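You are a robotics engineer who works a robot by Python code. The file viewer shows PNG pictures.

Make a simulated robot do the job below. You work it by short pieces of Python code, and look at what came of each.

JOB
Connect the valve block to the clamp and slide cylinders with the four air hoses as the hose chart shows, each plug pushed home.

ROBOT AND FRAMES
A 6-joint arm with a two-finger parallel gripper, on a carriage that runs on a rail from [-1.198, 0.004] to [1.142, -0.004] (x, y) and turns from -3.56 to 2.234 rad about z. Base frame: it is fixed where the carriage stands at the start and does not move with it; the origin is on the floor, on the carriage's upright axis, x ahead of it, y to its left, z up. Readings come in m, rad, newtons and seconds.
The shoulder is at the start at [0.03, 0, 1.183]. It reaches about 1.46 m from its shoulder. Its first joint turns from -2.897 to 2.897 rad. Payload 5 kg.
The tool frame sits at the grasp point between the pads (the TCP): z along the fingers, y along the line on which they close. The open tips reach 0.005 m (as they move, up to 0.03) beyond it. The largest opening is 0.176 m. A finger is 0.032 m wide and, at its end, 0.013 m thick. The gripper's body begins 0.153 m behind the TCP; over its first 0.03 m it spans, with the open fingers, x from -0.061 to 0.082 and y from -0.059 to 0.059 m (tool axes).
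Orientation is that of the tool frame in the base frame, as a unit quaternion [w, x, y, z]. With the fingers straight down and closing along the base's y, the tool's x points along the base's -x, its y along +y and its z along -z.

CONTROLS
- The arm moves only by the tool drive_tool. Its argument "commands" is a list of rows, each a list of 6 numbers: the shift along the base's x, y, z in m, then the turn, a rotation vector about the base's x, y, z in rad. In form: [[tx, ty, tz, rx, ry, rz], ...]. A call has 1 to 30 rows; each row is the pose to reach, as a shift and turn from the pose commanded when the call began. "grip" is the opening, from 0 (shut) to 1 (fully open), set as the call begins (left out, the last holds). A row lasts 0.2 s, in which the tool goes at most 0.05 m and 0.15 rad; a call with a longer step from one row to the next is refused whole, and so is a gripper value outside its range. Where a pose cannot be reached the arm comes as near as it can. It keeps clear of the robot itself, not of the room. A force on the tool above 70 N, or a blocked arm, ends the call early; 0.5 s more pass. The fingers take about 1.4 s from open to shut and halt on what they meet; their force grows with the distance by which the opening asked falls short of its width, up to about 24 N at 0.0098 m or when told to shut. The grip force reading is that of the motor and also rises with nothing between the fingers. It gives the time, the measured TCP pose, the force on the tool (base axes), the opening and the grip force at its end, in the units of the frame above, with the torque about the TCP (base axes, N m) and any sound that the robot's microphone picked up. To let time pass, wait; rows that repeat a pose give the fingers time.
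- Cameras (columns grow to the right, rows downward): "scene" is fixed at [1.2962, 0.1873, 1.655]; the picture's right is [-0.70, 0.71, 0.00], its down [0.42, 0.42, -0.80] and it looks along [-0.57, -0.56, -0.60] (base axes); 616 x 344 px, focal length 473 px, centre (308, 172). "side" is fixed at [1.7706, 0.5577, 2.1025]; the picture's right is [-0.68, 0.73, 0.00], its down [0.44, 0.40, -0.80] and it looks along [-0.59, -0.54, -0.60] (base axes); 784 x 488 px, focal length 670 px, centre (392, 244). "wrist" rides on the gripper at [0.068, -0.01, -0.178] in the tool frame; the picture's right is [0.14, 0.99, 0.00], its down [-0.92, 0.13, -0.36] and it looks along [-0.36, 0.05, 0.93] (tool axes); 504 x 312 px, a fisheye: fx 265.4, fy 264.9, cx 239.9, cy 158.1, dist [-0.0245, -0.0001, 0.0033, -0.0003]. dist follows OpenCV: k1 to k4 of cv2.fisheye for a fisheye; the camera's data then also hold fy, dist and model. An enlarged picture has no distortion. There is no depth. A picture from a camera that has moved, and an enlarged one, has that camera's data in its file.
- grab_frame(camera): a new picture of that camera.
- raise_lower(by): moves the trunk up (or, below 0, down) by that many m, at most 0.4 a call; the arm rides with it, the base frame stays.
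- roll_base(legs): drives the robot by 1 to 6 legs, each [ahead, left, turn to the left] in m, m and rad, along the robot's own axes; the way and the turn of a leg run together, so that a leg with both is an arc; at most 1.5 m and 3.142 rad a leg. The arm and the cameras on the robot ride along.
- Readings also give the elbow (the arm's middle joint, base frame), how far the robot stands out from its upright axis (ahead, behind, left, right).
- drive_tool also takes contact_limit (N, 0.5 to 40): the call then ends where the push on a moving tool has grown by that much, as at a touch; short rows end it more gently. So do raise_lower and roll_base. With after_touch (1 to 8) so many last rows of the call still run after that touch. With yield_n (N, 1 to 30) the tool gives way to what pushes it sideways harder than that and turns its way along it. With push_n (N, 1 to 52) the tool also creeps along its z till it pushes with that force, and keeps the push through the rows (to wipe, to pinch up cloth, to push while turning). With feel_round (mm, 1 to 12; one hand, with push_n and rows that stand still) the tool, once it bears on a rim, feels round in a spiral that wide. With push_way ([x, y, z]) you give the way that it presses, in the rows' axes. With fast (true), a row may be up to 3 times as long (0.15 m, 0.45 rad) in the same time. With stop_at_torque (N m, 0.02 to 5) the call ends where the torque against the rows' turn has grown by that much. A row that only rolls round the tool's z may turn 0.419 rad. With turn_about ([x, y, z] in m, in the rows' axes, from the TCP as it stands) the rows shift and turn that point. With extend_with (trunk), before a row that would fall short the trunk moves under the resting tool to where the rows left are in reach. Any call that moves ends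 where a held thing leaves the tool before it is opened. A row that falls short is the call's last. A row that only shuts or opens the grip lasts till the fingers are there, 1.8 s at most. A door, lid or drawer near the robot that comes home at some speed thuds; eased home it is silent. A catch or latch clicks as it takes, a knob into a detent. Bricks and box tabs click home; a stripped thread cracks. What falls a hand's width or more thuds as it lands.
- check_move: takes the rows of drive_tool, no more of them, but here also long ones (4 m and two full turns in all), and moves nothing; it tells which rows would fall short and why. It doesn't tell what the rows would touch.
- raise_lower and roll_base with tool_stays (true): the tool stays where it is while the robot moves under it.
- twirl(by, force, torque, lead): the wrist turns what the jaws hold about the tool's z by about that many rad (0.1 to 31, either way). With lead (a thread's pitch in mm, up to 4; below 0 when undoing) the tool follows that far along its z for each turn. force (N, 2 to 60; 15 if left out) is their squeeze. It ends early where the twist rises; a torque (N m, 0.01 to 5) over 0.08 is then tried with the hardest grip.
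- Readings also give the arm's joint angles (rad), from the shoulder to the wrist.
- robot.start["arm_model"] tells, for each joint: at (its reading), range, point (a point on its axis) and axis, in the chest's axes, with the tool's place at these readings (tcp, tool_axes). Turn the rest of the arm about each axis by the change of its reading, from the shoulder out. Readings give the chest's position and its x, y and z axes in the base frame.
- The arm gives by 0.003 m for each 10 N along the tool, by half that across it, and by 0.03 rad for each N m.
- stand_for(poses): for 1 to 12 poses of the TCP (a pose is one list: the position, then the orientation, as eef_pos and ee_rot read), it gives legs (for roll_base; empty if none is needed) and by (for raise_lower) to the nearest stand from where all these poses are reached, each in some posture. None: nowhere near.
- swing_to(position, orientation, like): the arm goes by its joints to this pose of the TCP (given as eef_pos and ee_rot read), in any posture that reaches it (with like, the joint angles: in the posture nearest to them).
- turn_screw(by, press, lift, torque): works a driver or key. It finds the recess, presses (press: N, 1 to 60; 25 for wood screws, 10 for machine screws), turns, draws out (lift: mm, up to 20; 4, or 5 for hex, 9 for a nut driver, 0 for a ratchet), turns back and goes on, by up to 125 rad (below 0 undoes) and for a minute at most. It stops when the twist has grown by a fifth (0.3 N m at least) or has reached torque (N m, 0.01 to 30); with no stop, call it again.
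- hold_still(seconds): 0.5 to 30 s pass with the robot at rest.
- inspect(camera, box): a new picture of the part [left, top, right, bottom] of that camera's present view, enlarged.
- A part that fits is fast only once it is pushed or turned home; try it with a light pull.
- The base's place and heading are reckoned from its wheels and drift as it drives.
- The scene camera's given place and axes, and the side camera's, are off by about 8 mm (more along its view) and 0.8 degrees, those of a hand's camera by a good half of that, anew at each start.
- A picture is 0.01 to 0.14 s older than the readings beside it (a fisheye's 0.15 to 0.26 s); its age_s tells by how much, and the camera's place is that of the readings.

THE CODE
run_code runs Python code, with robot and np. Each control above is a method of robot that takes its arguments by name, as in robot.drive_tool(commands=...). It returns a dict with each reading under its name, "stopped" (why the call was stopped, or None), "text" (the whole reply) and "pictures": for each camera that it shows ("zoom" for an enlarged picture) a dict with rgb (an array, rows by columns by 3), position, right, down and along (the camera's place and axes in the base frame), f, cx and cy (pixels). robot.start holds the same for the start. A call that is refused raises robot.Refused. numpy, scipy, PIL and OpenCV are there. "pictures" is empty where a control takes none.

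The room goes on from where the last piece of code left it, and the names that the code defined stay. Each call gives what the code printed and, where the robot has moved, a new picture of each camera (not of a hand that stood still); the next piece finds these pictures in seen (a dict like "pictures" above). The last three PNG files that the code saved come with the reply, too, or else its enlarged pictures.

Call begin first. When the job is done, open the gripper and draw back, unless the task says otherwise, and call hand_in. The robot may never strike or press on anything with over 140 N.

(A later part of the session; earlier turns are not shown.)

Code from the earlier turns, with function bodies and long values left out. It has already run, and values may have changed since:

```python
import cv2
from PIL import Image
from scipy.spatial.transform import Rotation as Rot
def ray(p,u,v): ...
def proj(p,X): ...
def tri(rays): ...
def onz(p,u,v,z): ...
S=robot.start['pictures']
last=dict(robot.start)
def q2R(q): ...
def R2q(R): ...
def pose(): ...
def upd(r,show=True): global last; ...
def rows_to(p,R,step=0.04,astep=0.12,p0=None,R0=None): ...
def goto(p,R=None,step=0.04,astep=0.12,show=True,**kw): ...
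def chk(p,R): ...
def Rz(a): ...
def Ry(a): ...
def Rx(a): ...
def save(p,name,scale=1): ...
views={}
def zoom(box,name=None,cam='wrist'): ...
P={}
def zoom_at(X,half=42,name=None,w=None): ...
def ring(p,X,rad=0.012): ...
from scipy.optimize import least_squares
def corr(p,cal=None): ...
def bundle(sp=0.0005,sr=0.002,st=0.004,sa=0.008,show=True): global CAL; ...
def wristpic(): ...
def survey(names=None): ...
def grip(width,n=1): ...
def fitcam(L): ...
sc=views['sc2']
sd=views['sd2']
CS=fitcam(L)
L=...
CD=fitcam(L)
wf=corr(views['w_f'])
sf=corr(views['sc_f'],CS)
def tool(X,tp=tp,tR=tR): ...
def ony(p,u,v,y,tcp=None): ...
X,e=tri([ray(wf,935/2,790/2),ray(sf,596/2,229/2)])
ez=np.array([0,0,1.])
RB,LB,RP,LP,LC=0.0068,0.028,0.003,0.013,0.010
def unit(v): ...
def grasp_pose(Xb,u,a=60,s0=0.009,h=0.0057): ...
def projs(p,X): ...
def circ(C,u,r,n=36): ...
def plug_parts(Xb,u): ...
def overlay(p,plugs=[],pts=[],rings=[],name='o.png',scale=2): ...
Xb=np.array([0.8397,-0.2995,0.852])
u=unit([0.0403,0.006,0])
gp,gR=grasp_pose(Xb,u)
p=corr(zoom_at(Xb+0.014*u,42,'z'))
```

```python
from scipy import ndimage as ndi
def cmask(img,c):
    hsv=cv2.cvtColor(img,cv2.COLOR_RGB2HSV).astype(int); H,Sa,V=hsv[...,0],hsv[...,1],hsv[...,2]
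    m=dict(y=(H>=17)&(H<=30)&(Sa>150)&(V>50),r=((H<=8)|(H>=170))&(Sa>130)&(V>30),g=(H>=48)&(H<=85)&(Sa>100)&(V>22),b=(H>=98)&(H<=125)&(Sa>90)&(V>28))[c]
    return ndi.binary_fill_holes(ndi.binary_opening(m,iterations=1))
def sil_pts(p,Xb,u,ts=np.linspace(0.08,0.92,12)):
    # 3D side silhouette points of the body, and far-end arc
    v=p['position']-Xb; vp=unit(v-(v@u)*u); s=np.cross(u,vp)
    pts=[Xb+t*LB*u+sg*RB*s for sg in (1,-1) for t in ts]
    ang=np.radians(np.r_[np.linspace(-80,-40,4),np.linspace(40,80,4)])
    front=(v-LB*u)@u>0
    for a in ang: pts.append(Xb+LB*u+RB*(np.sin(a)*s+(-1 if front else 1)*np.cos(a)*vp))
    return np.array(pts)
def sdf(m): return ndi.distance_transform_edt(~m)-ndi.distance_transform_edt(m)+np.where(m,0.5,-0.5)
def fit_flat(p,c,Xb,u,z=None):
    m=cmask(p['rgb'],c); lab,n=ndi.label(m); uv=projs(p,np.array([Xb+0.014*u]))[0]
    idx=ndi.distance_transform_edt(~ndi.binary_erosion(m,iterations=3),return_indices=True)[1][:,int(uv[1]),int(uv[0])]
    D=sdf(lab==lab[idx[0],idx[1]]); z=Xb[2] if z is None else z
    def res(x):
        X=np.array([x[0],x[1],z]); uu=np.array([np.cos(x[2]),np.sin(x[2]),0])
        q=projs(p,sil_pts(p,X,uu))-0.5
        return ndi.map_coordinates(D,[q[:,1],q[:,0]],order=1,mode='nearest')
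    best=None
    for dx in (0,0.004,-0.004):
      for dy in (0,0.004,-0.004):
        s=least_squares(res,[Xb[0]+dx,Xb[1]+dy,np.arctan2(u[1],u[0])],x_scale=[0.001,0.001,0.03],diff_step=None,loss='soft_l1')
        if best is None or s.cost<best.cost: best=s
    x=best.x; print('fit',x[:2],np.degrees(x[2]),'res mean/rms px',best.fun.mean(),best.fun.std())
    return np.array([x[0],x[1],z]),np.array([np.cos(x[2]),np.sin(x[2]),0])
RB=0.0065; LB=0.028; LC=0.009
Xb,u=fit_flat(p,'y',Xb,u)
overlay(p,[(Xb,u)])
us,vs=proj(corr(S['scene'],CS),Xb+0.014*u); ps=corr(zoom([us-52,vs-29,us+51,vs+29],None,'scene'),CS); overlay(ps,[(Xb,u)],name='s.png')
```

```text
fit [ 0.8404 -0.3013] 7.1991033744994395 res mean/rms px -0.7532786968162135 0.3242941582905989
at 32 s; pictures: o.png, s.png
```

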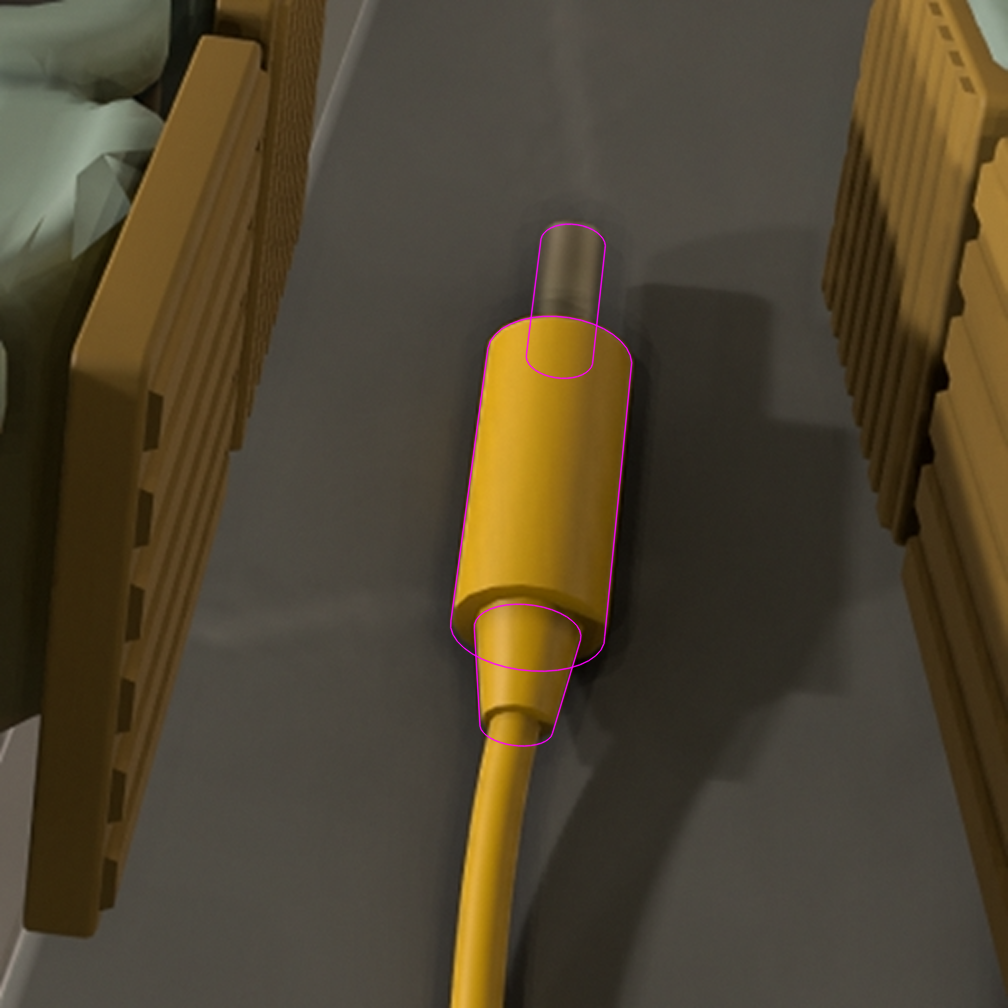

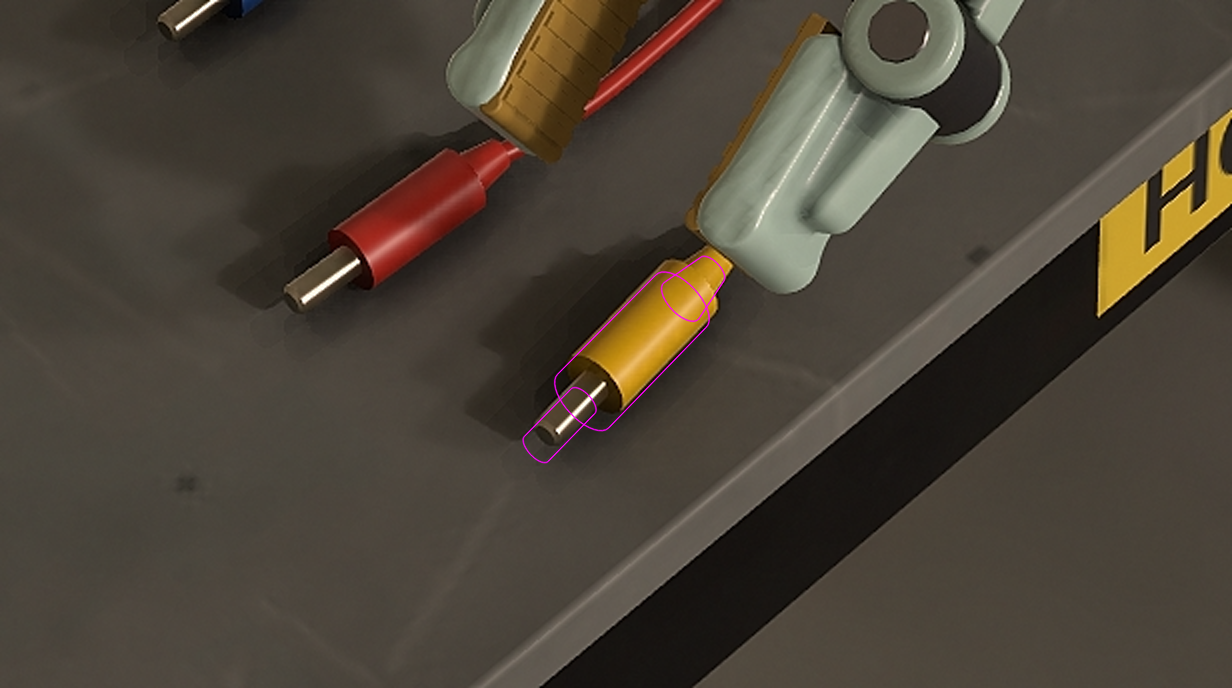

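```python
def settle(t=0.5,show=True): return upd(robot.hold_still(seconds=t),show)
cmd=[*pose()]
def goto(p,R=None,step=0.04,astep=0.12,show=True,pad=1,**kw):
    global cmd
    if R is None: R=cmd[1]
    p=np.array(p,float)
    while True:
        rows=rows_to(p,R,step,astep,*cmd)
        rows=rows+[rows[-1]]*pad
        r=upd(robot.drive_tool(commands=rows[:30],**kw),show)
        if r['stopped']:
            print(r['text'].split('\n')[0:3]); cmd=[*pose()]; return r
        row=np.array(rows[:30][-1]); cmd=[cmd[0]+row[:3],Rot.from_rotvec(row[3:]).as_matrix()@cmd[1]]
        if len(rows)<=30: 
            e=np.linalg.norm(pose()[0]-cmd[0])
            if e>0.004: print('!! off by',pose()[0]-cmd[0], r['text'])
            return r
def rel(d,**kw): return goto(cmd[0]+np.array(d,float),**kw)
gp,gR=grasp_pose(Xb,u); print(gp)
goto(gp+[0,0,0.014],gR,step=0.015,grip=0.03/0.176)
r=goto(gp+[0,0,-0.006],gR,step=0.001,contact_limit=3,pad=0)
print(r['text'])
settle()
p=corr(zoom_at(Xb+0.014*u,42,'z')); overlay(p,[(Xb,u)])
```

```text
[ 0.8346 -0.302   0.8734]
t 33.2 pos [0.8338, -0.3016, 0.8875] q [-0.031, 0.865, 0.056, 0.498] F [-0.6, 0.1, -0.2] M [0.02, 0.0, 0.01] w 0.0302 gf 0.1 stop None {}
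t 36.1 pos [0.8341, -0.3018, 0.8784] q [-0.031, 0.865, 0.056, 0.498] F [0.1, 0.6, -0.1] M [0.03, -0.02, 0.03] w 0.0302 gf 0.0 stop stopped in row 12: the force on the tool changed by as much as was asked; the commanded pose now lies on the row's line, as far along as the tool got {}
['time_s: 36.1', 'eef_pos: [0.8341, -0.3018, 0.8784]', 'ee_rot: [-0.031, 0.865, 0.056, 0.498]']
time_s: 36.1
eef_pos: [0.8341, -0.3018, 0.8784]
ee_rot: [-0.031, 0.865, 0.056, 0.498]
ft_force: [0.1, 0.6, -0.1]
moment: [0.03, -0.02, 0.03]
width: 0.0302
grasp_force: 0.0
joint angles: [0.579, 0.967, 0.0, 2.147, 2.424, 1.025, 0.019]
elbow: [0.4986, -0.3068, 1.5155]
joints allow a turn about the tool's z of: [2.967, -2.967]
trunk travel left (down, up): [-0.15, 0.2]
robot x, y, heading: [0.0013, 0.0017, -0.002]
stands out: [1.373, 1.428, 0.352, 0.41]
chest position: [0.0003, -0.0001, 1.1833]
chest axes: [[1.0, 0.0, 0.0], [0.0, 1.0, 0.0], [0.0, 0.0, 1.0]]
stopped in row 12: the force on the tool changed by as much as was asked; the commanded pose now lies on the row's line, as far along as the tool got
t 36.6 pos [0.8341, -0.3018, 0.8784] q [-0.031, 0.865, 0.056, 0.498] F [-0.4, -0.3, 0.3] M [0.0, 0.03, 0.0] w 0.0302 gf 0.1 stop None {}
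at 37 s; pictures: scene, wrist, side, o.png
```

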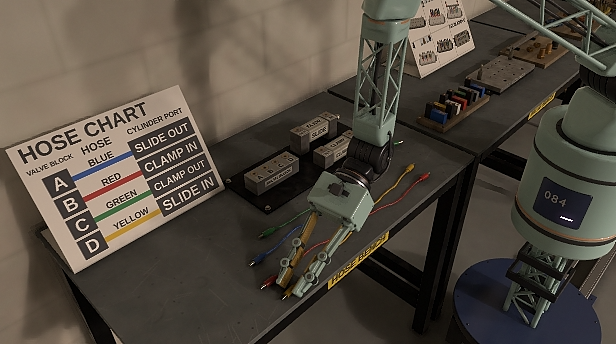

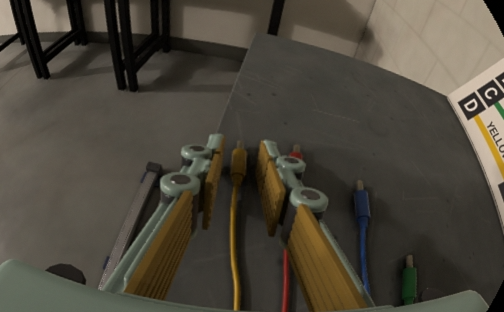

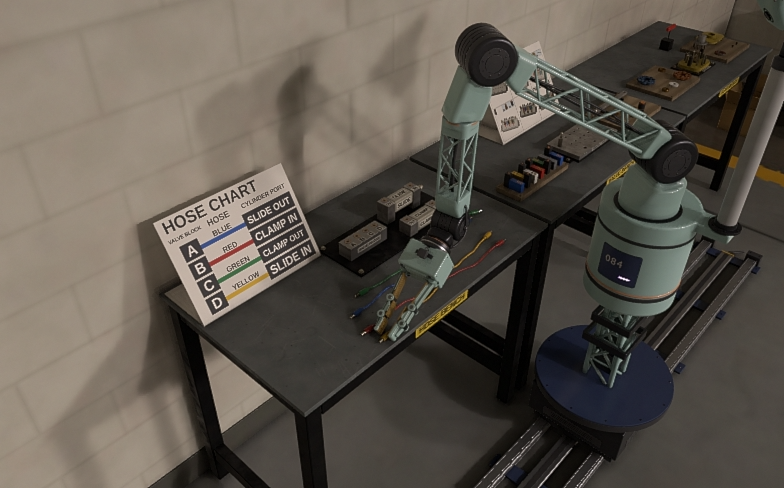

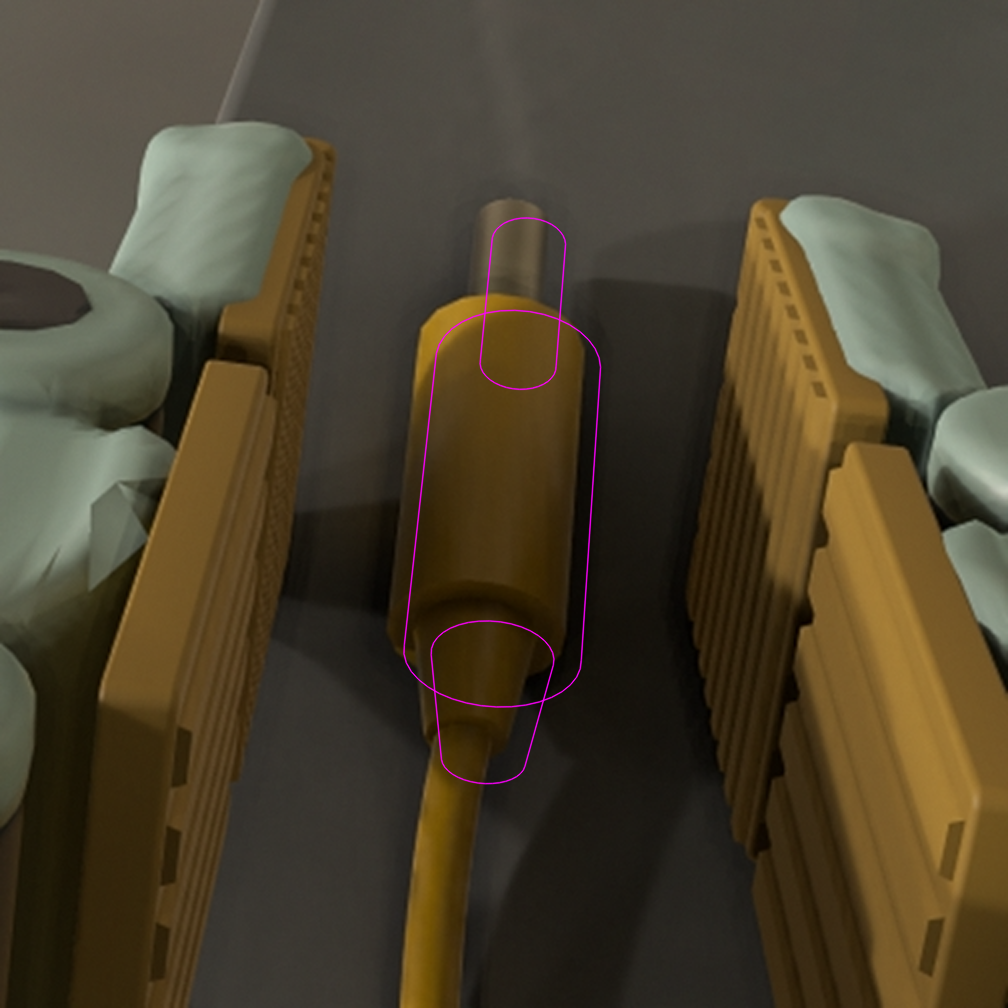

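```python
print(last['text'])
img=p['rgb']; hsv=cv2.cvtColor(img,cv2.COLOR_RGB2HSV); print(hsv[200,250],hsv[280,250],hsv[280,310],hsv[200,310])
def cmask(img,c):
    hsv=cv2.cvtColor(cv2.GaussianBlur(img,(0,0),0.7),cv2.COLOR_RGB2HSV).astype(int); H,Sa,V=hsv[...,0],hsv[...,1],hsv[...,2]
    m=dict(y=(H>=15)&(H<=30)&(Sa>140)&(V>25),r=((H<=8)|(H>=170))&(Sa>120)&(V>20),g=(H>=45)&(H<=85)&(Sa>90)&(V>15),b=(H>=98)&(H<=125)&(Sa>80)&(V>18))[c]
    return ndi.binary_opening(m,iterations=1)
for z in (0.852,0.8545,0.8565): X2,u2=fit_flat(p,'y',Xb,u,z)
overlay(p,[(X2,u2)])
us,vs=proj(corr(S['scene'],CS),Xb+0.014*u); ps=corr(zoom([us-52,vs-29,us+51,vs+29],None,'scene'),CS); overlay(ps,[(X2,u2)],name='s.png',pts=[pose()[0]+pose()[1]@np.array([sx*0.016,sy*0.015,0.0275]) for sx in (1,-1) for sy in (1,-1)])
```

```text
time_s: 36.6
eef_pos: [0.8341, -0.3018, 0.8784]
ee_rot: [-0.031, 0.865, 0.056, 0.498]
ft_force: [-0.4, -0.3, 0.3]
mean force: [-0.3, 0.29, 0.9]
moment: [0.0, 0.03, 0.0]
width: 0.0302
grasp_force: 0.1
joint angles: [0.579, 0.967, 0.0, 2.147, 2.424, 1.023, 0.019]
elbow: [0.4986, -0.3068, 1.5155]
trunk travel left (down, up): [-0.15, 0.2]
robot x, y, heading: [0.0013, 0.0017, -0.002]
stands out: [1.373, 1.428, 0.352, 0.41]
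chest position: [0.0003, -0.0001, 1.1833]
chest axes: [[1.0, 0.0, 0.0], [0.0, 1.0, 0.0], [0.0, 0.0, 1.0]]
[ 19 199  87] [ 18 183  74] [ 21 111  23] [21 67 38]
fit [ 0.8418 -0.3   ] 7.721015026465953 res mean/rms px -0.060082227474472436 0.7442958196030331
fit [ 0.8395 -0.3   ] 7.548321814764461 res mean/rms px 0.4297529085607807 0.8549569302851159
fit [ 0.8375 -0.3001] 7.553874266520104 res mean/rms px 0.5017994786434752 1.0020674566705925
at 37 s; pictures: o.png, s.png
```

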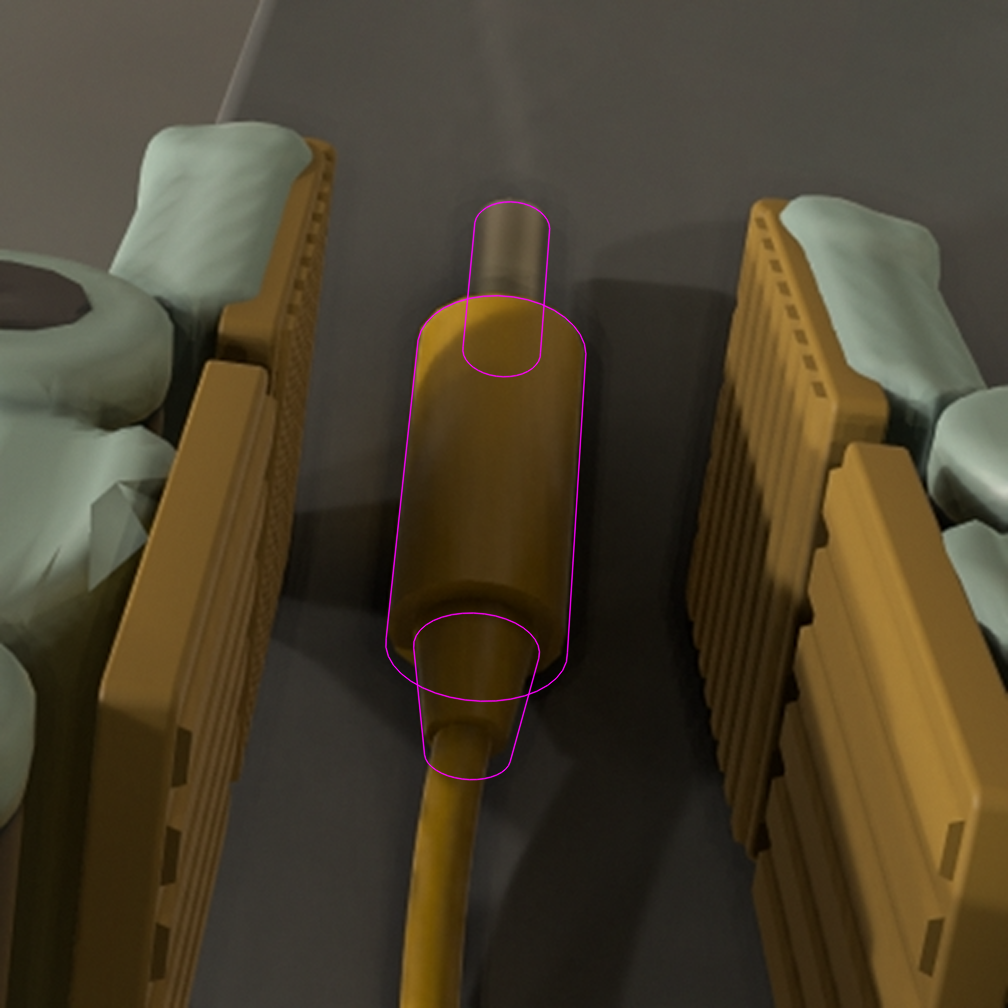

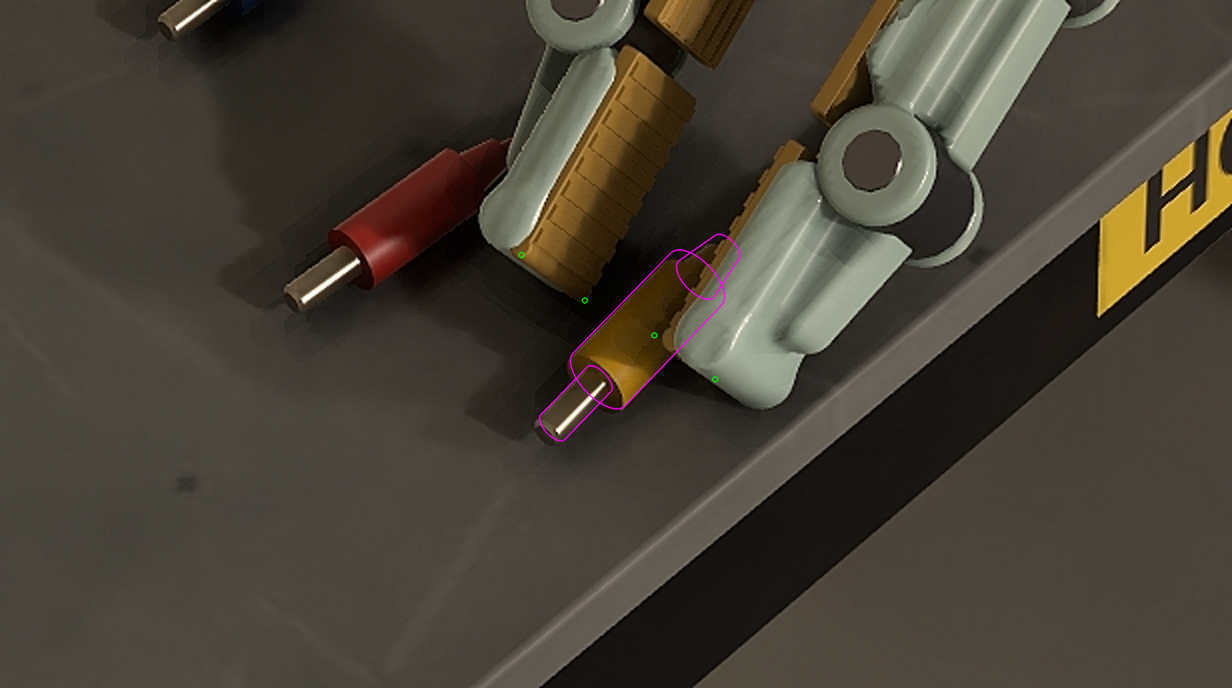

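```python
LB=0.026; LP=0.014; RB=0.0065; LC=0.009; ZP=0.8565
Xb,u=fit_flat(p,'y',X2+0.002*u2,u2,ZP)
def grasp_pose(Xb,u,a=65,margin=0.0025,h=0.0050):
    u=unit([u[0],u[1],0]); a=np.radians(a)
    x=np.cos(a)*u+np.sin(a)*ez; z=np.sin(a)*u-np.cos(a)*ez; y=np.cross(z,x)
    C1=np.array(Xb)+(LB-margin-0.032*np.cos(a))*u-h*ez
    return C1+0.016*x-0.0264*z, np.c_[x,y,z]
gp,gR=grasp_pose(Xb,u); print(gp)
rel([0,0,0.004])
goto(gp+[0,0,0.004],gR,step=0.005,astep=0.04)
r=goto(gp+[0,0,-0.003],gR,step=0.0007,contact_limit=3,pad=0)
settle(); print(last['mean force'])
p=corr(zoom_at(Xb+0.014*u,42,'z')); X2,u2=fit_flat(p,'y',Xb,u); overlay(p,[(X2,u2)])
tp,tR=pose(); print('tool',tR.T@(X2-tp),tR.T@u2,'want',gR.T@(Xb-gp))
```

```text
fit [ 0.8398 -0.2999] 7.641814092453849 res mean/rms px 0.7318405040197891 0.7800855752483111
[ 0.8326 -0.3008  0.8772]
t 37.1 pos [0.8342, -0.3022, 0.8832] q [-0.031, 0.865, 0.056, 0.498] F [0.1, 0.1, -0.4] M [0.02, 0.03, 0.02] w 0.0302 gf 0.1 stop None {}
t 38.2 pos [0.8318, -0.3005, 0.8815] q [-0.038, 0.841, 0.056, 0.536] F [0.4, 1.0, 0.7] M [0.0, 0.05, -0.05] w 0.0302 gf 0.0 stop None {}
t 40.7 pos [0.8317, -0.3008, 0.8767] q [-0.038, 0.841, 0.056, 0.537] F [0.3, -0.3, -0.2] M [0.0, -0.05, 0.0] w 0.0302 gf 0.1 stop stopped in row 10: the force on the tool changed by as much as was asked; the commanded pose now lies on the row's line, as far along as the tool got {}
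['time_s: 40.7', 'eef_pos: [0.8317, -0.3008, 0.8767]', 'ee_rot: [-0.038, 0.841, 0.056, 0.537]']
t 41.2 pos [0.8317, -0.3007, 0.8767] q [-0.038, 0.841, 0.056, 0.537] F [-0.6, -1.0, 0.6] M [-0.01, -0.03, -0.03] w 0.0302 gf 0.0 stop None {}
[0.67, -0.02, 1.01]
fit [ 0.8409 -0.3002] 7.679532104787164 res mean/rms px 0.8510635234695152 1.0035226832027944
tool [-0.0145  0.0009  0.0168] [0.4205 0.0014 0.9073] want [-0.0157 -0.      0.0152]
at 41 s; pictures: scene, wrist, side, o.png
```

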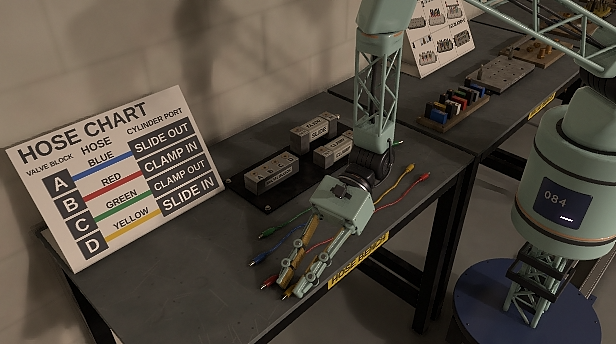

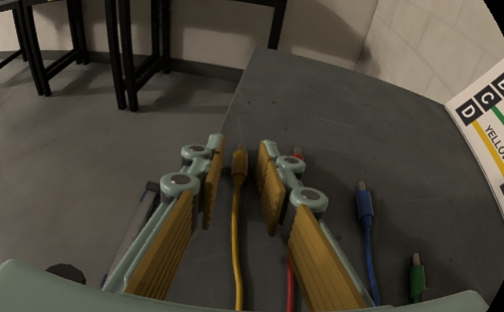

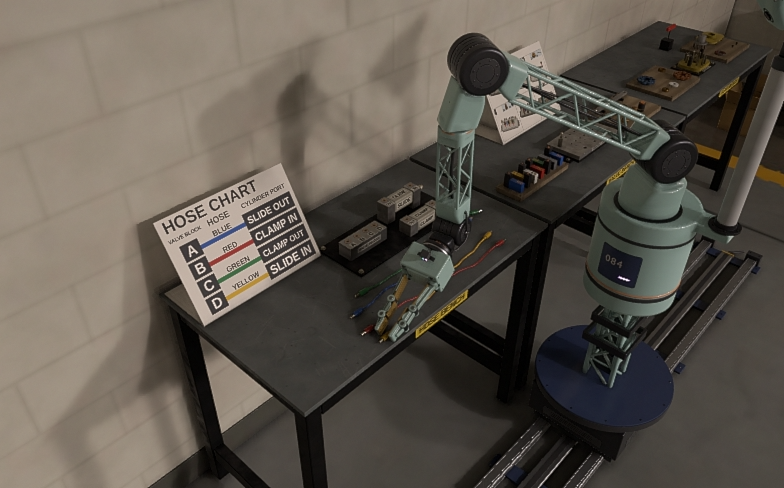

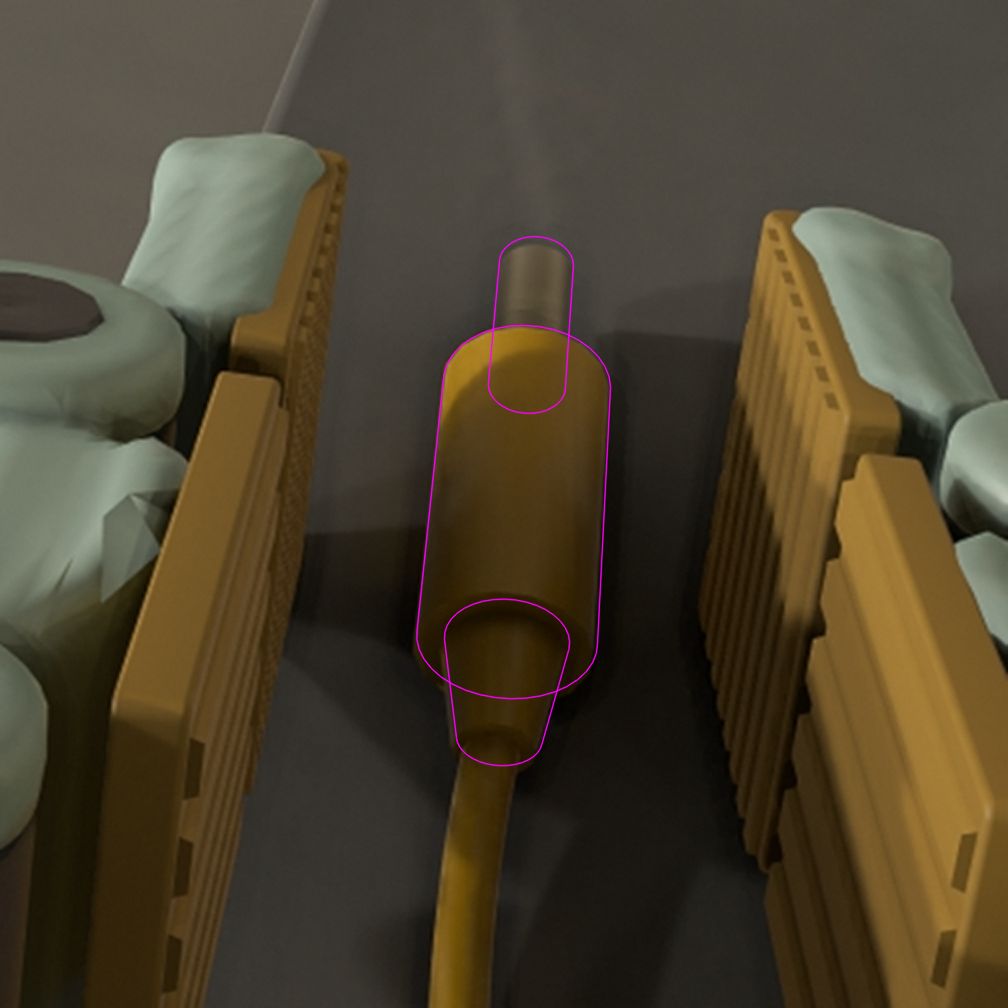

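```python
rel(u*0.0012+[0,0,0.0003],step=0.002)
r=grip(0); print(r['text'])
settle(); print(last['mean force'])
p=corr(zoom_at(Xb+0.014*u,42,'z')); X2,u2=fit_flat(p,'y',Xb,u); overlay(p,[(X2,u2)],name='a.png')
tp,tR=pose(); hX,hu=tR.T@(X2-tp),tR.T@u2; print(hX,hu)
rel([-0.005,0,0.035],step=0.01)
settle()
def held(): 
    tp,tR=pose(); return tp+tR@hX,tR@hu
def szoom(X,cam='scene'):
    c=CS if cam=='scene' else CD
    us,vs=proj(corr(S[cam],c),X); hw,hh=(52,29) if cam=='scene' else (66,41)
    return corr(zoom([us-hw,vs-hh,us+hw,vs+hh],None,cam),c)
X3,u3=held()
p=corr(zoom_at(X3+0.014*u3,42,'z')); overlay(p,[(X3,u3)],name='b.png')
overlay(szoom(X3+0.014*u3),[(X3,u3)],name='c.png')
```

```text
t 41.8 pos [0.8329, -0.3013, 0.8766] q [-0.038, 0.841, 0.056, 0.537] F [0.3, 0.0, -0.3] M [0.05, 0.02, -0.06] w 0.0302 gf 0.0 stop None {}
t 42.5 pos [0.8333, -0.3016, 0.8767] q [-0.038, 0.841, 0.056, 0.537] F [0.4, 0.6, 0.5] M [-0.01, 0.0, -0.03] w 0.0127 gf 23.6 stop None {}
time_s: 42.5
eef_pos: [0.8333, -0.3016, 0.8767]
ee_rot: [-0.038, 0.841, 0.056, 0.537]
ft_force: [0.4, 0.6, 0.5]
mean force: [0.1, 0.39, -0.01]
moment: [-0.01, 0.0, -0.03]
width: 0.0127
grasp_force: 23.6
joint angles: [0.595, 1.012, 0.0, 2.15, 2.416, 1.152, -0.01]
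elbow: [0.5072, -0.3225, 1.4901]
joints allow a turn about the tool's z of: [2.967, -2.967]
trunk travel left (down, up): [-0.15, 0.2]
robot x, y, heading: [0.0013, 0.0017, -0.002]
stands out: [1.373, 1.428, 0.352, 0.422]
chest position: [0.0003, -0.0001, 1.1833]
chest axes: [[1.0, 0.0, 0.0], [0.0, 1.0, 0.0], [0.0, 0.0, 1.0]]
t 43.0 pos [0.8333, -0.3016, 0.8767] q [-0.038, 0.841, 0.056, 0.537] F [-0.5, 0.3, -0.4] M [0.0, 0.0, 0.0] w 0.0127 gf 23.8 stop None {}
[0.0, -0.4, -0.02]
fit [ 0.8463 -0.315 ] 19.71318771868303 res mean/rms px -6.676230205908333 10.88124517590146
[-0.0136  0.0151  0.0185] [ 0.4107 -0.2072  0.8879]
t 44.4 pos [0.829, -0.3024, 0.9132] q [-0.038, 0.841, 0.056, 0.536] F [-1.3, -0.9, -0.1] M [-0.03, 0.0, 0.0] w 0.0127 gf 23.1 stop None {}
t 44.9 pos [0.8291, -0.3025, 0.913] q [-0.038, 0.841, 0.056, 0.537] F [0.9, -0.4, 0.1] M [0.01, 0.01, 0.03] w 0.0127 gf 23.9 stop None {}
at 45 s; pictures: scene, wrist, side, a.png, b.png, c.png
```

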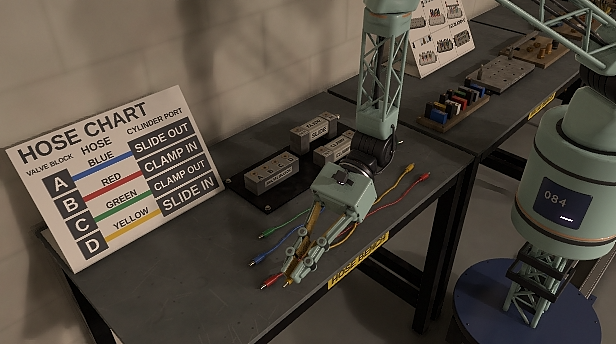

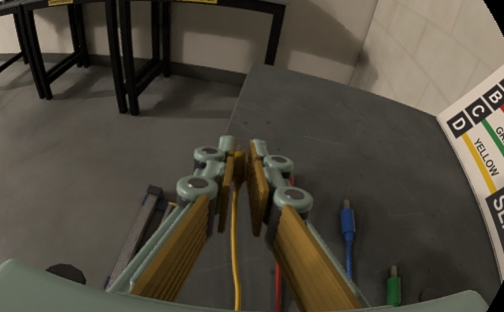

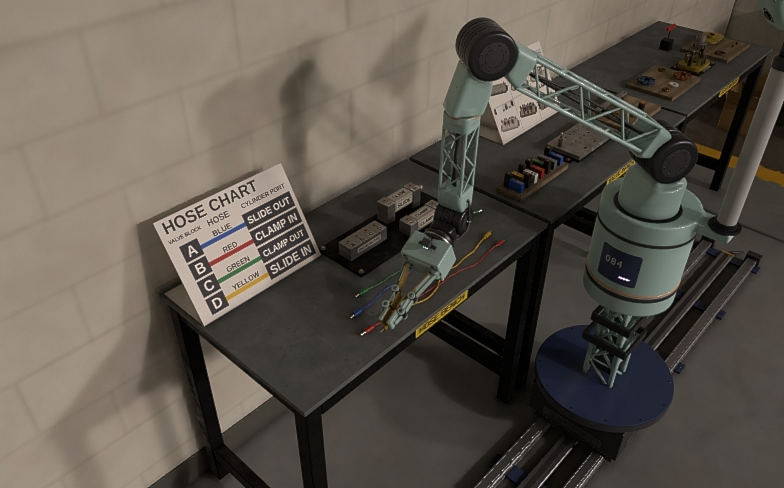

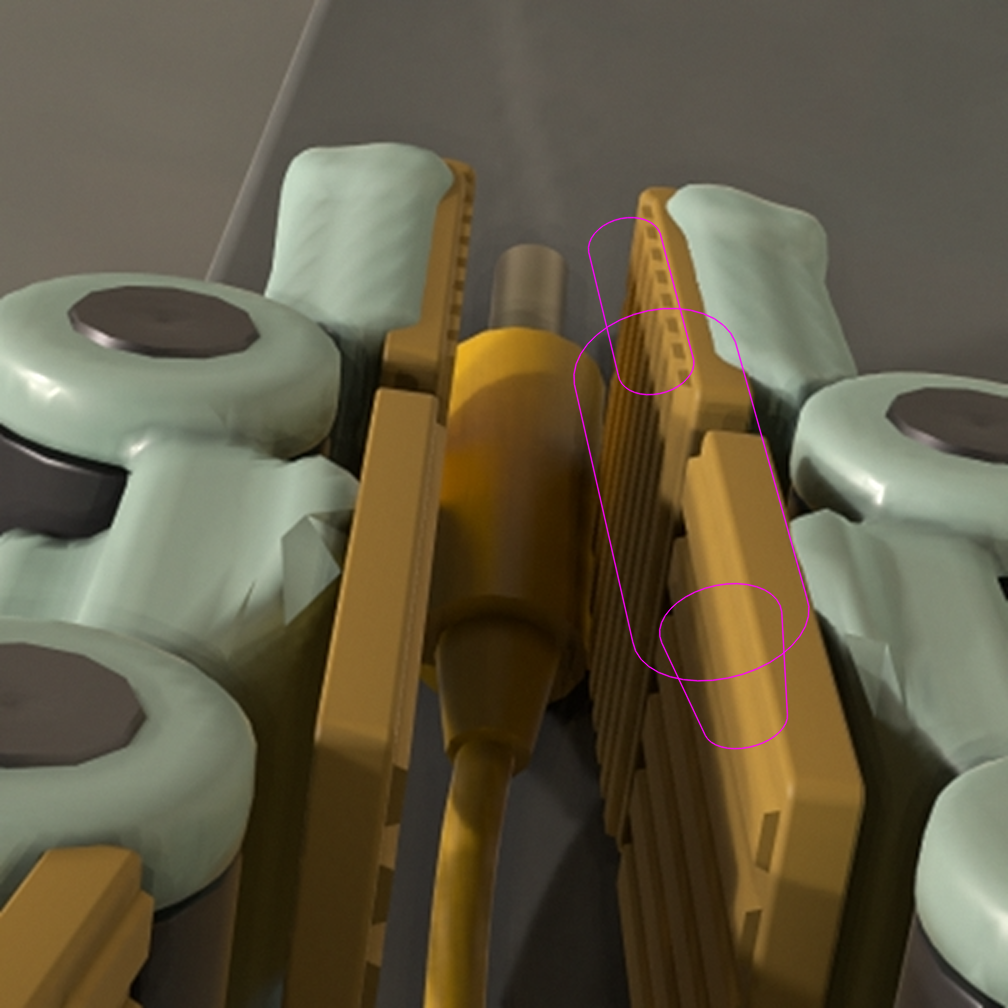

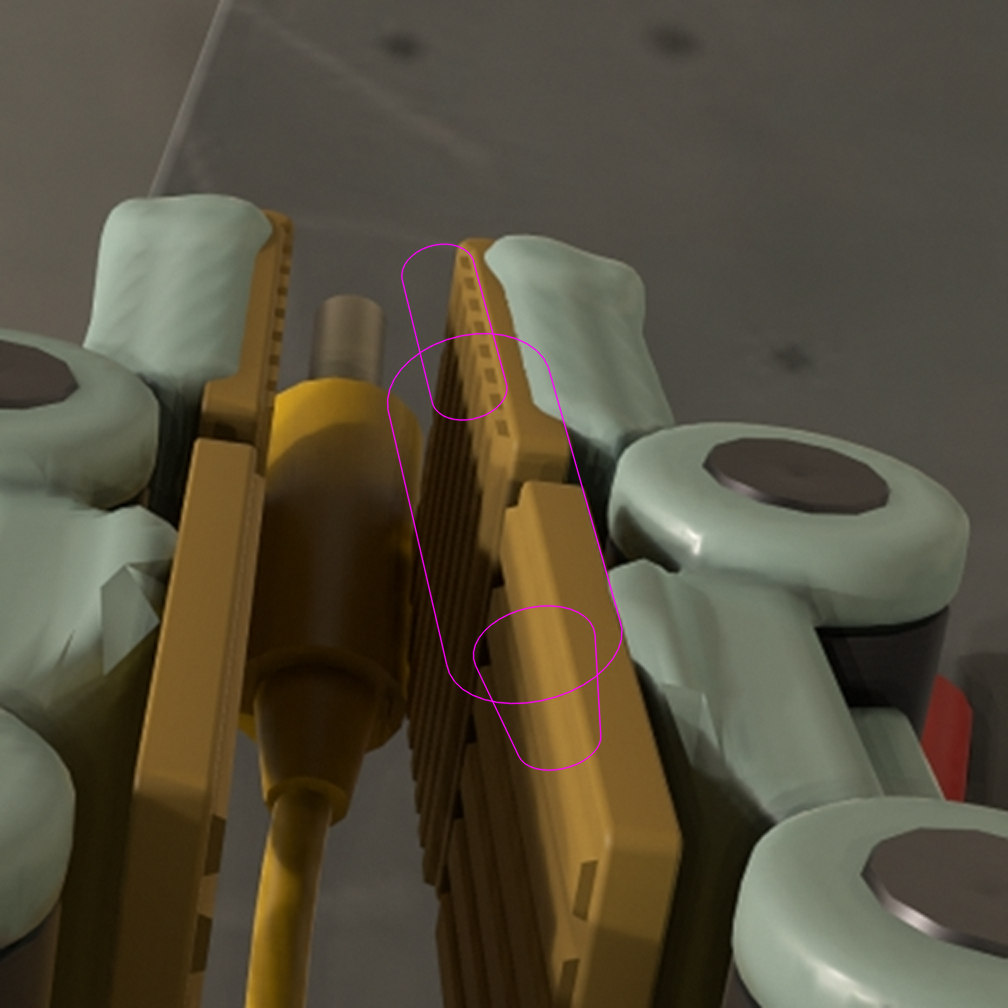

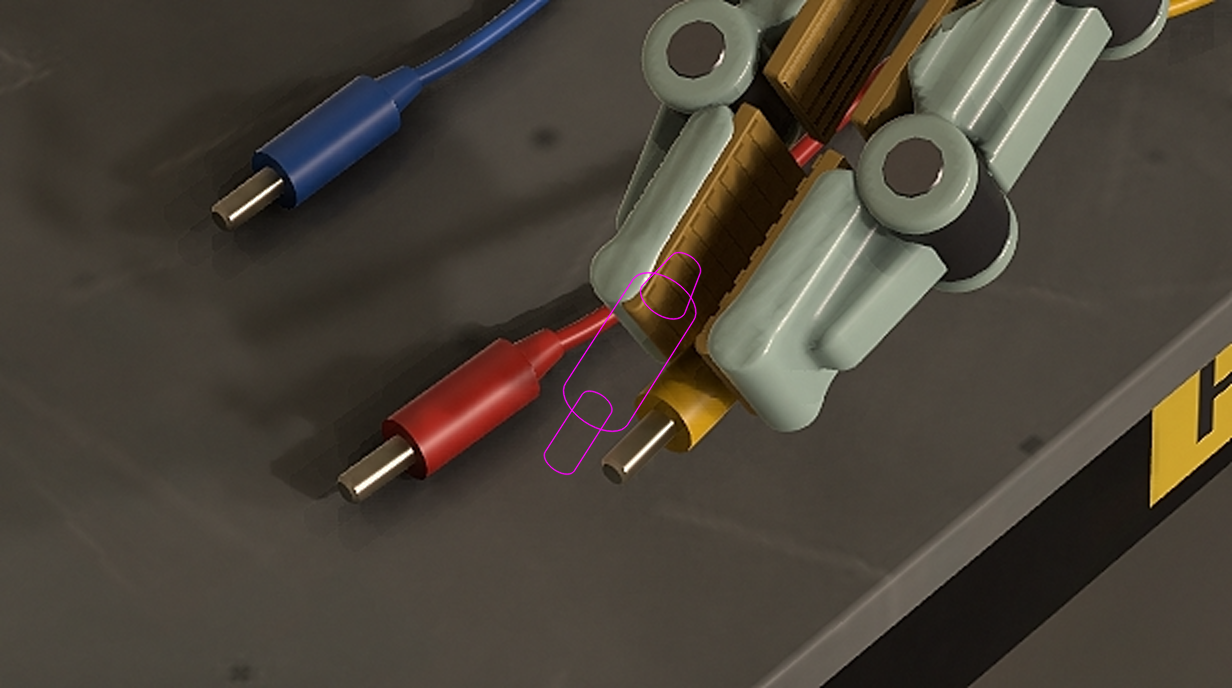

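```python
tR=q2R([-0.038,0.841,0.056,0.537]); hX=tR.T@(np.array([0.8409,-0.3002,0.8565])-[0.8333,-0.3016,0.8767]); hX[1]=0; hu=unit([0.4205,0,0.9073]); print(hX)
X3,u3=held()
p=corr(zoom_at(X3+0.014*u3,42,'z')); overlay(p,[(X3,u3)],name='b.png')
overlay(szoom(X3+0.014*u3),[(X3,u3)],name='c.png')
def ins_pose(port,psi,gap):
    # plug straight down, its tip 'gap' above the port; hand leans toward azimuth psi
    e1=np.array([np.cos(np.radians(psi)),np.sin(np.radians(psi)),0])
    n=np.array([hu[2],0,-hu[0]])
    Rt=np.c_[n,np.cross(hu,n),hu]; Rw=np.c_[e1,np.cross(-ez,e1),-ez]
    R=Rw@Rt.T
    return np.array(port)+[0,0,gap]-R@(hX+(LB+LP)*hu),R
ip,iR=ins_pose(P['D'],15,0.06); print(ip,iR)
chk(ip,iR)
sc0=corr(S['scene'],CS)
print('chart', tri([ray(sc0,178,86),ray(views['w_a'],446,12)]), tri([ray(sc0,221,190),ray(views['w_a'],289,90)]))
```

```text
[-0.0151  0.      0.0155]
[ 0.5765 -0.6153  1.0121] [[ 0.8764  0.2588 -0.4062]
 [ 0.2348 -0.9659 -0.1088]
 [-0.4205  0.     -0.9073]]
every row is in reach
chart (array([ 0.7289, -0.8307,  1.1119]), [0.00039317554185623333, 0.0003931755418565244]) (array([ 0.7363, -0.6855,  0.8493]), [0.0030680647270093873, 0.0030680647270092654])
at 45 s; pictures: scene, wrist, side, b.png, c.png
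```

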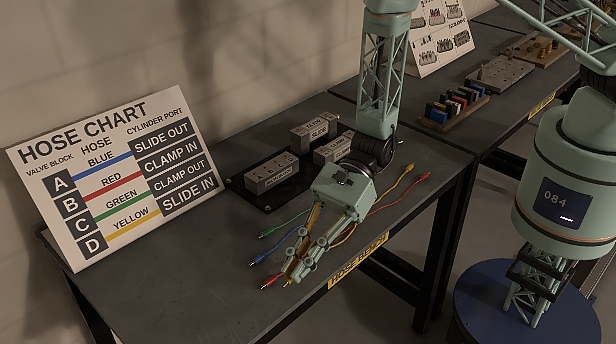

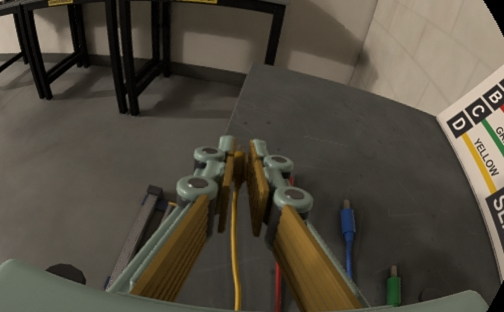

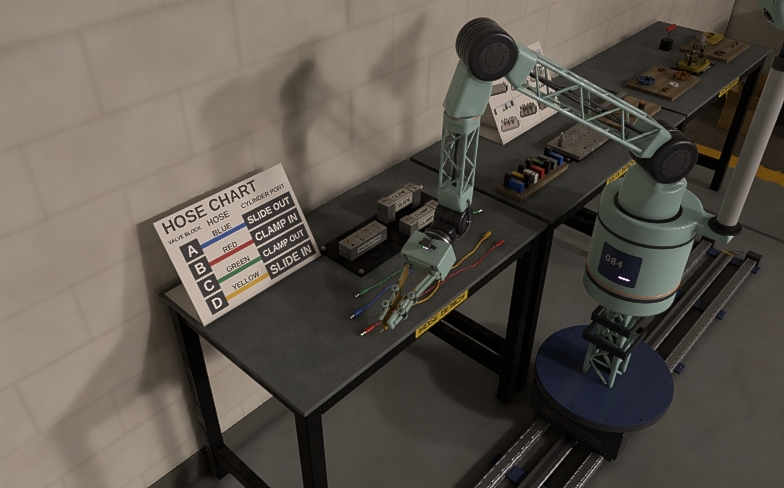

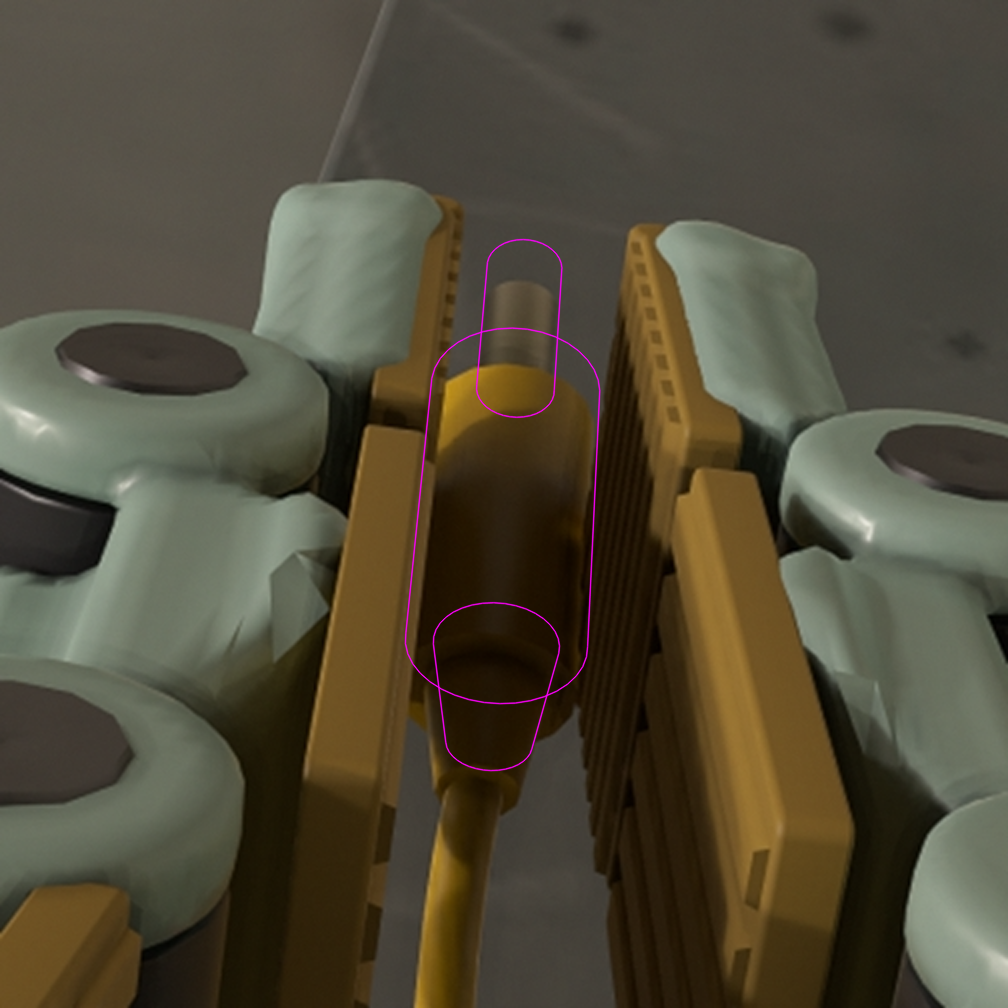

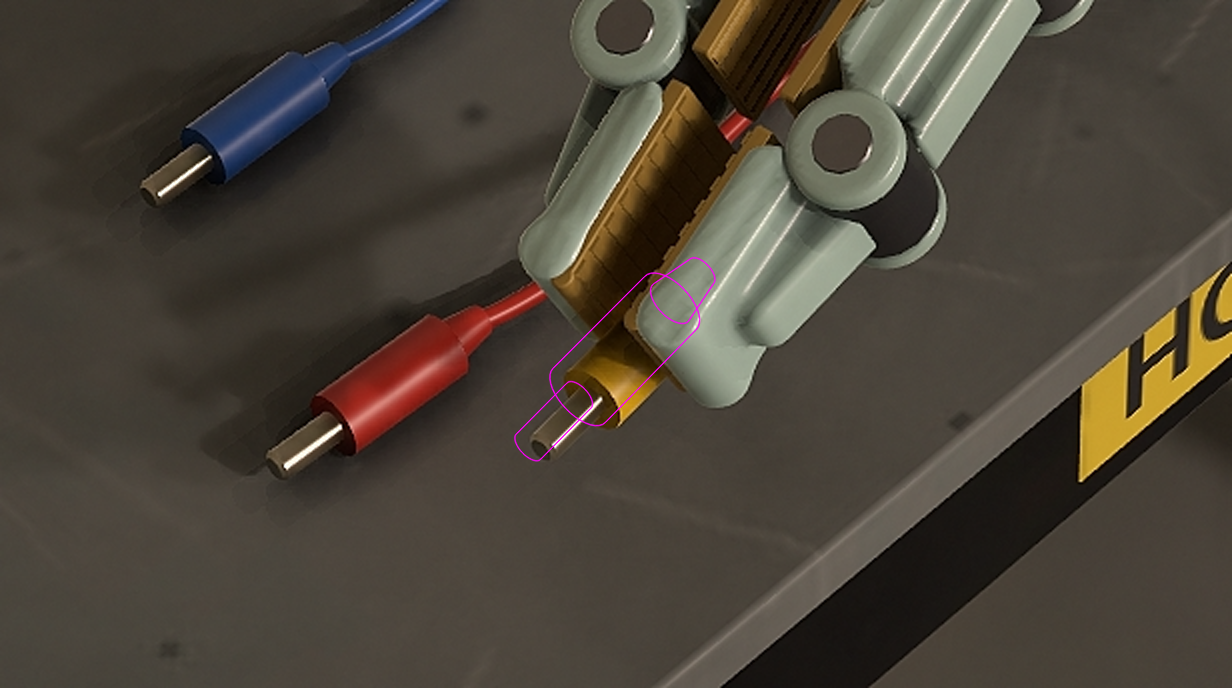

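```python
pw=p; ps=szoom(X3+0.014*u3); tp,tR=pose()
def T(X): return tR.T@(X-tp)
for nm,a,b in [('hingeL',(152,357),(843,143)),('hingeR',(975,462),(625,25)),('tip',(522,307),(540,447)),('front',(515,420),(593,398))]:
    X,e=tri([ray(pw,a[0]/2,a[1]/2),ray(ps,b[0]/2,b[1]/2)]); print(nm,T(X),np.round(e,4), 'on y=0:',ony(ps,b[0]/2,b[1]/2,0,(tp,tR)))
```

```text
hingeL [ 0.0148 -0.0249 -0.0178] [0.0007 0.0007] on y=0: [-0.0404  0.     -0.0296]
hingeR [ 0.015   0.0231 -0.0181] [0.0008 0.0008] on y=0: [ 0.0578  0.     -0.0089]
tip [-0.0014 -0.0001  0.0505] [0.0004 0.0004] on y=0: [-0.0024  0.      0.0503]
front [-0.0066 -0.0005  0.038 ] [0.0009 0.0009] on y=0: [-0.0097  0.      0.0375]
at 45 s; pictures: 158_zoom.png
```

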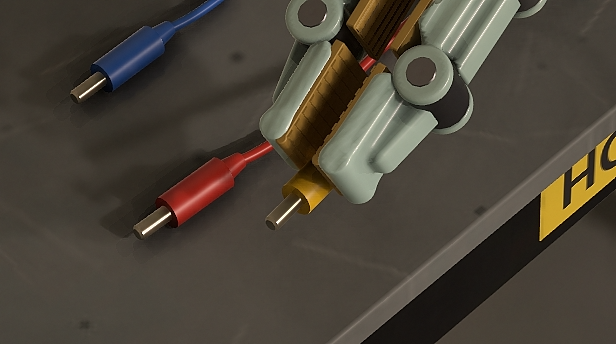

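```python
hX=np.array([-0.0014,0,0.0505])-0.04*hu
ip,iR=ins_pose(P['D'],15,0.05)
from scipy.spatial.transform import Slerp
def midR(Ra,Rb,t): return Rot.from_rotvec(t*Rot.from_matrix(Rb@Ra.T).as_rotvec()).as_matrix()@Ra
r=goto([0.76,-0.40,1.0],midR(cmd[1],iR,0.3),step=0.025,astep=0.08,pad=0)
if not r['stopped']: r=goto(ip,iR,step=0.025,astep=0.08)
settle(); print(last['text'])
def look(port,name=''):
    X3,u3=held()
    p=corr(zoom_at(X3+0.03*u3,42,'z')); overlay(p,[(X3,u3)],rings=[port],name='b.png')
    ps=szoom((X3+0.04*u3+port)/2); overlay(ps,[(X3,u3)],rings=[port],name='c.png')
    return p,ps
pw,ps=look(P['D'])
```

```text
t 46.5 pos [0.7616, -0.402, 0.9986] q [-0.017, 0.942, 0.084, 0.324] F [0.8, 0.0, -0.1] M [-0.01, -0.04, 0.02] w 0.0127 gf 23.3 stop None {}
t 49.9 pos [0.5797, -0.6146, 0.9991] q [0.031, 0.968, 0.126, -0.213] F [-0.1, -0.4, 0.2] M [0.01, 0.06, -0.03] w 0.0127 gf 23.1 stop None {}
t 50.4 pos [0.5795, -0.6145, 0.9993] q [0.03, 0.968, 0.125, -0.214] F [0.6, 0.3, -0.2] M [0.03, -0.01, -0.01] w 0.0127 gf 23.9 stop None {}
time_s: 50.4
eef_pos: [0.5795, -0.6145, 0.9993]
ee_rot: [0.03, 0.968, 0.125, -0.214]
ft_force: [0.6, 0.3, -0.2]
mean force: [-0.09, 0.24, -0.12]
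moment: [0.03, -0.01, -0.01]
width: 0.0127
grasp_force: 23.9
joint angles: [0.7, 0.843, 0.0, 1.456, -0.393, 1.133, 2.405]
elbow: [0.4254, -0.3339, 1.5824]
trunk travel left (down, up): [-0.15, 0.2]
robot x, y, heading: [0.0013, 0.0017, -0.002]
stands out: [1.373, 1.428, 0.352, 0.663]
chest position: [0.0003, -0.0001, 1.1833]
chest axes: [[1.0, 0.0, 0.0], [0.0, 1.0, 0.0], [0.0, 0.0, 1.0]]
at 50 s; pictures: scene, wrist, side, b.png, c.png
```

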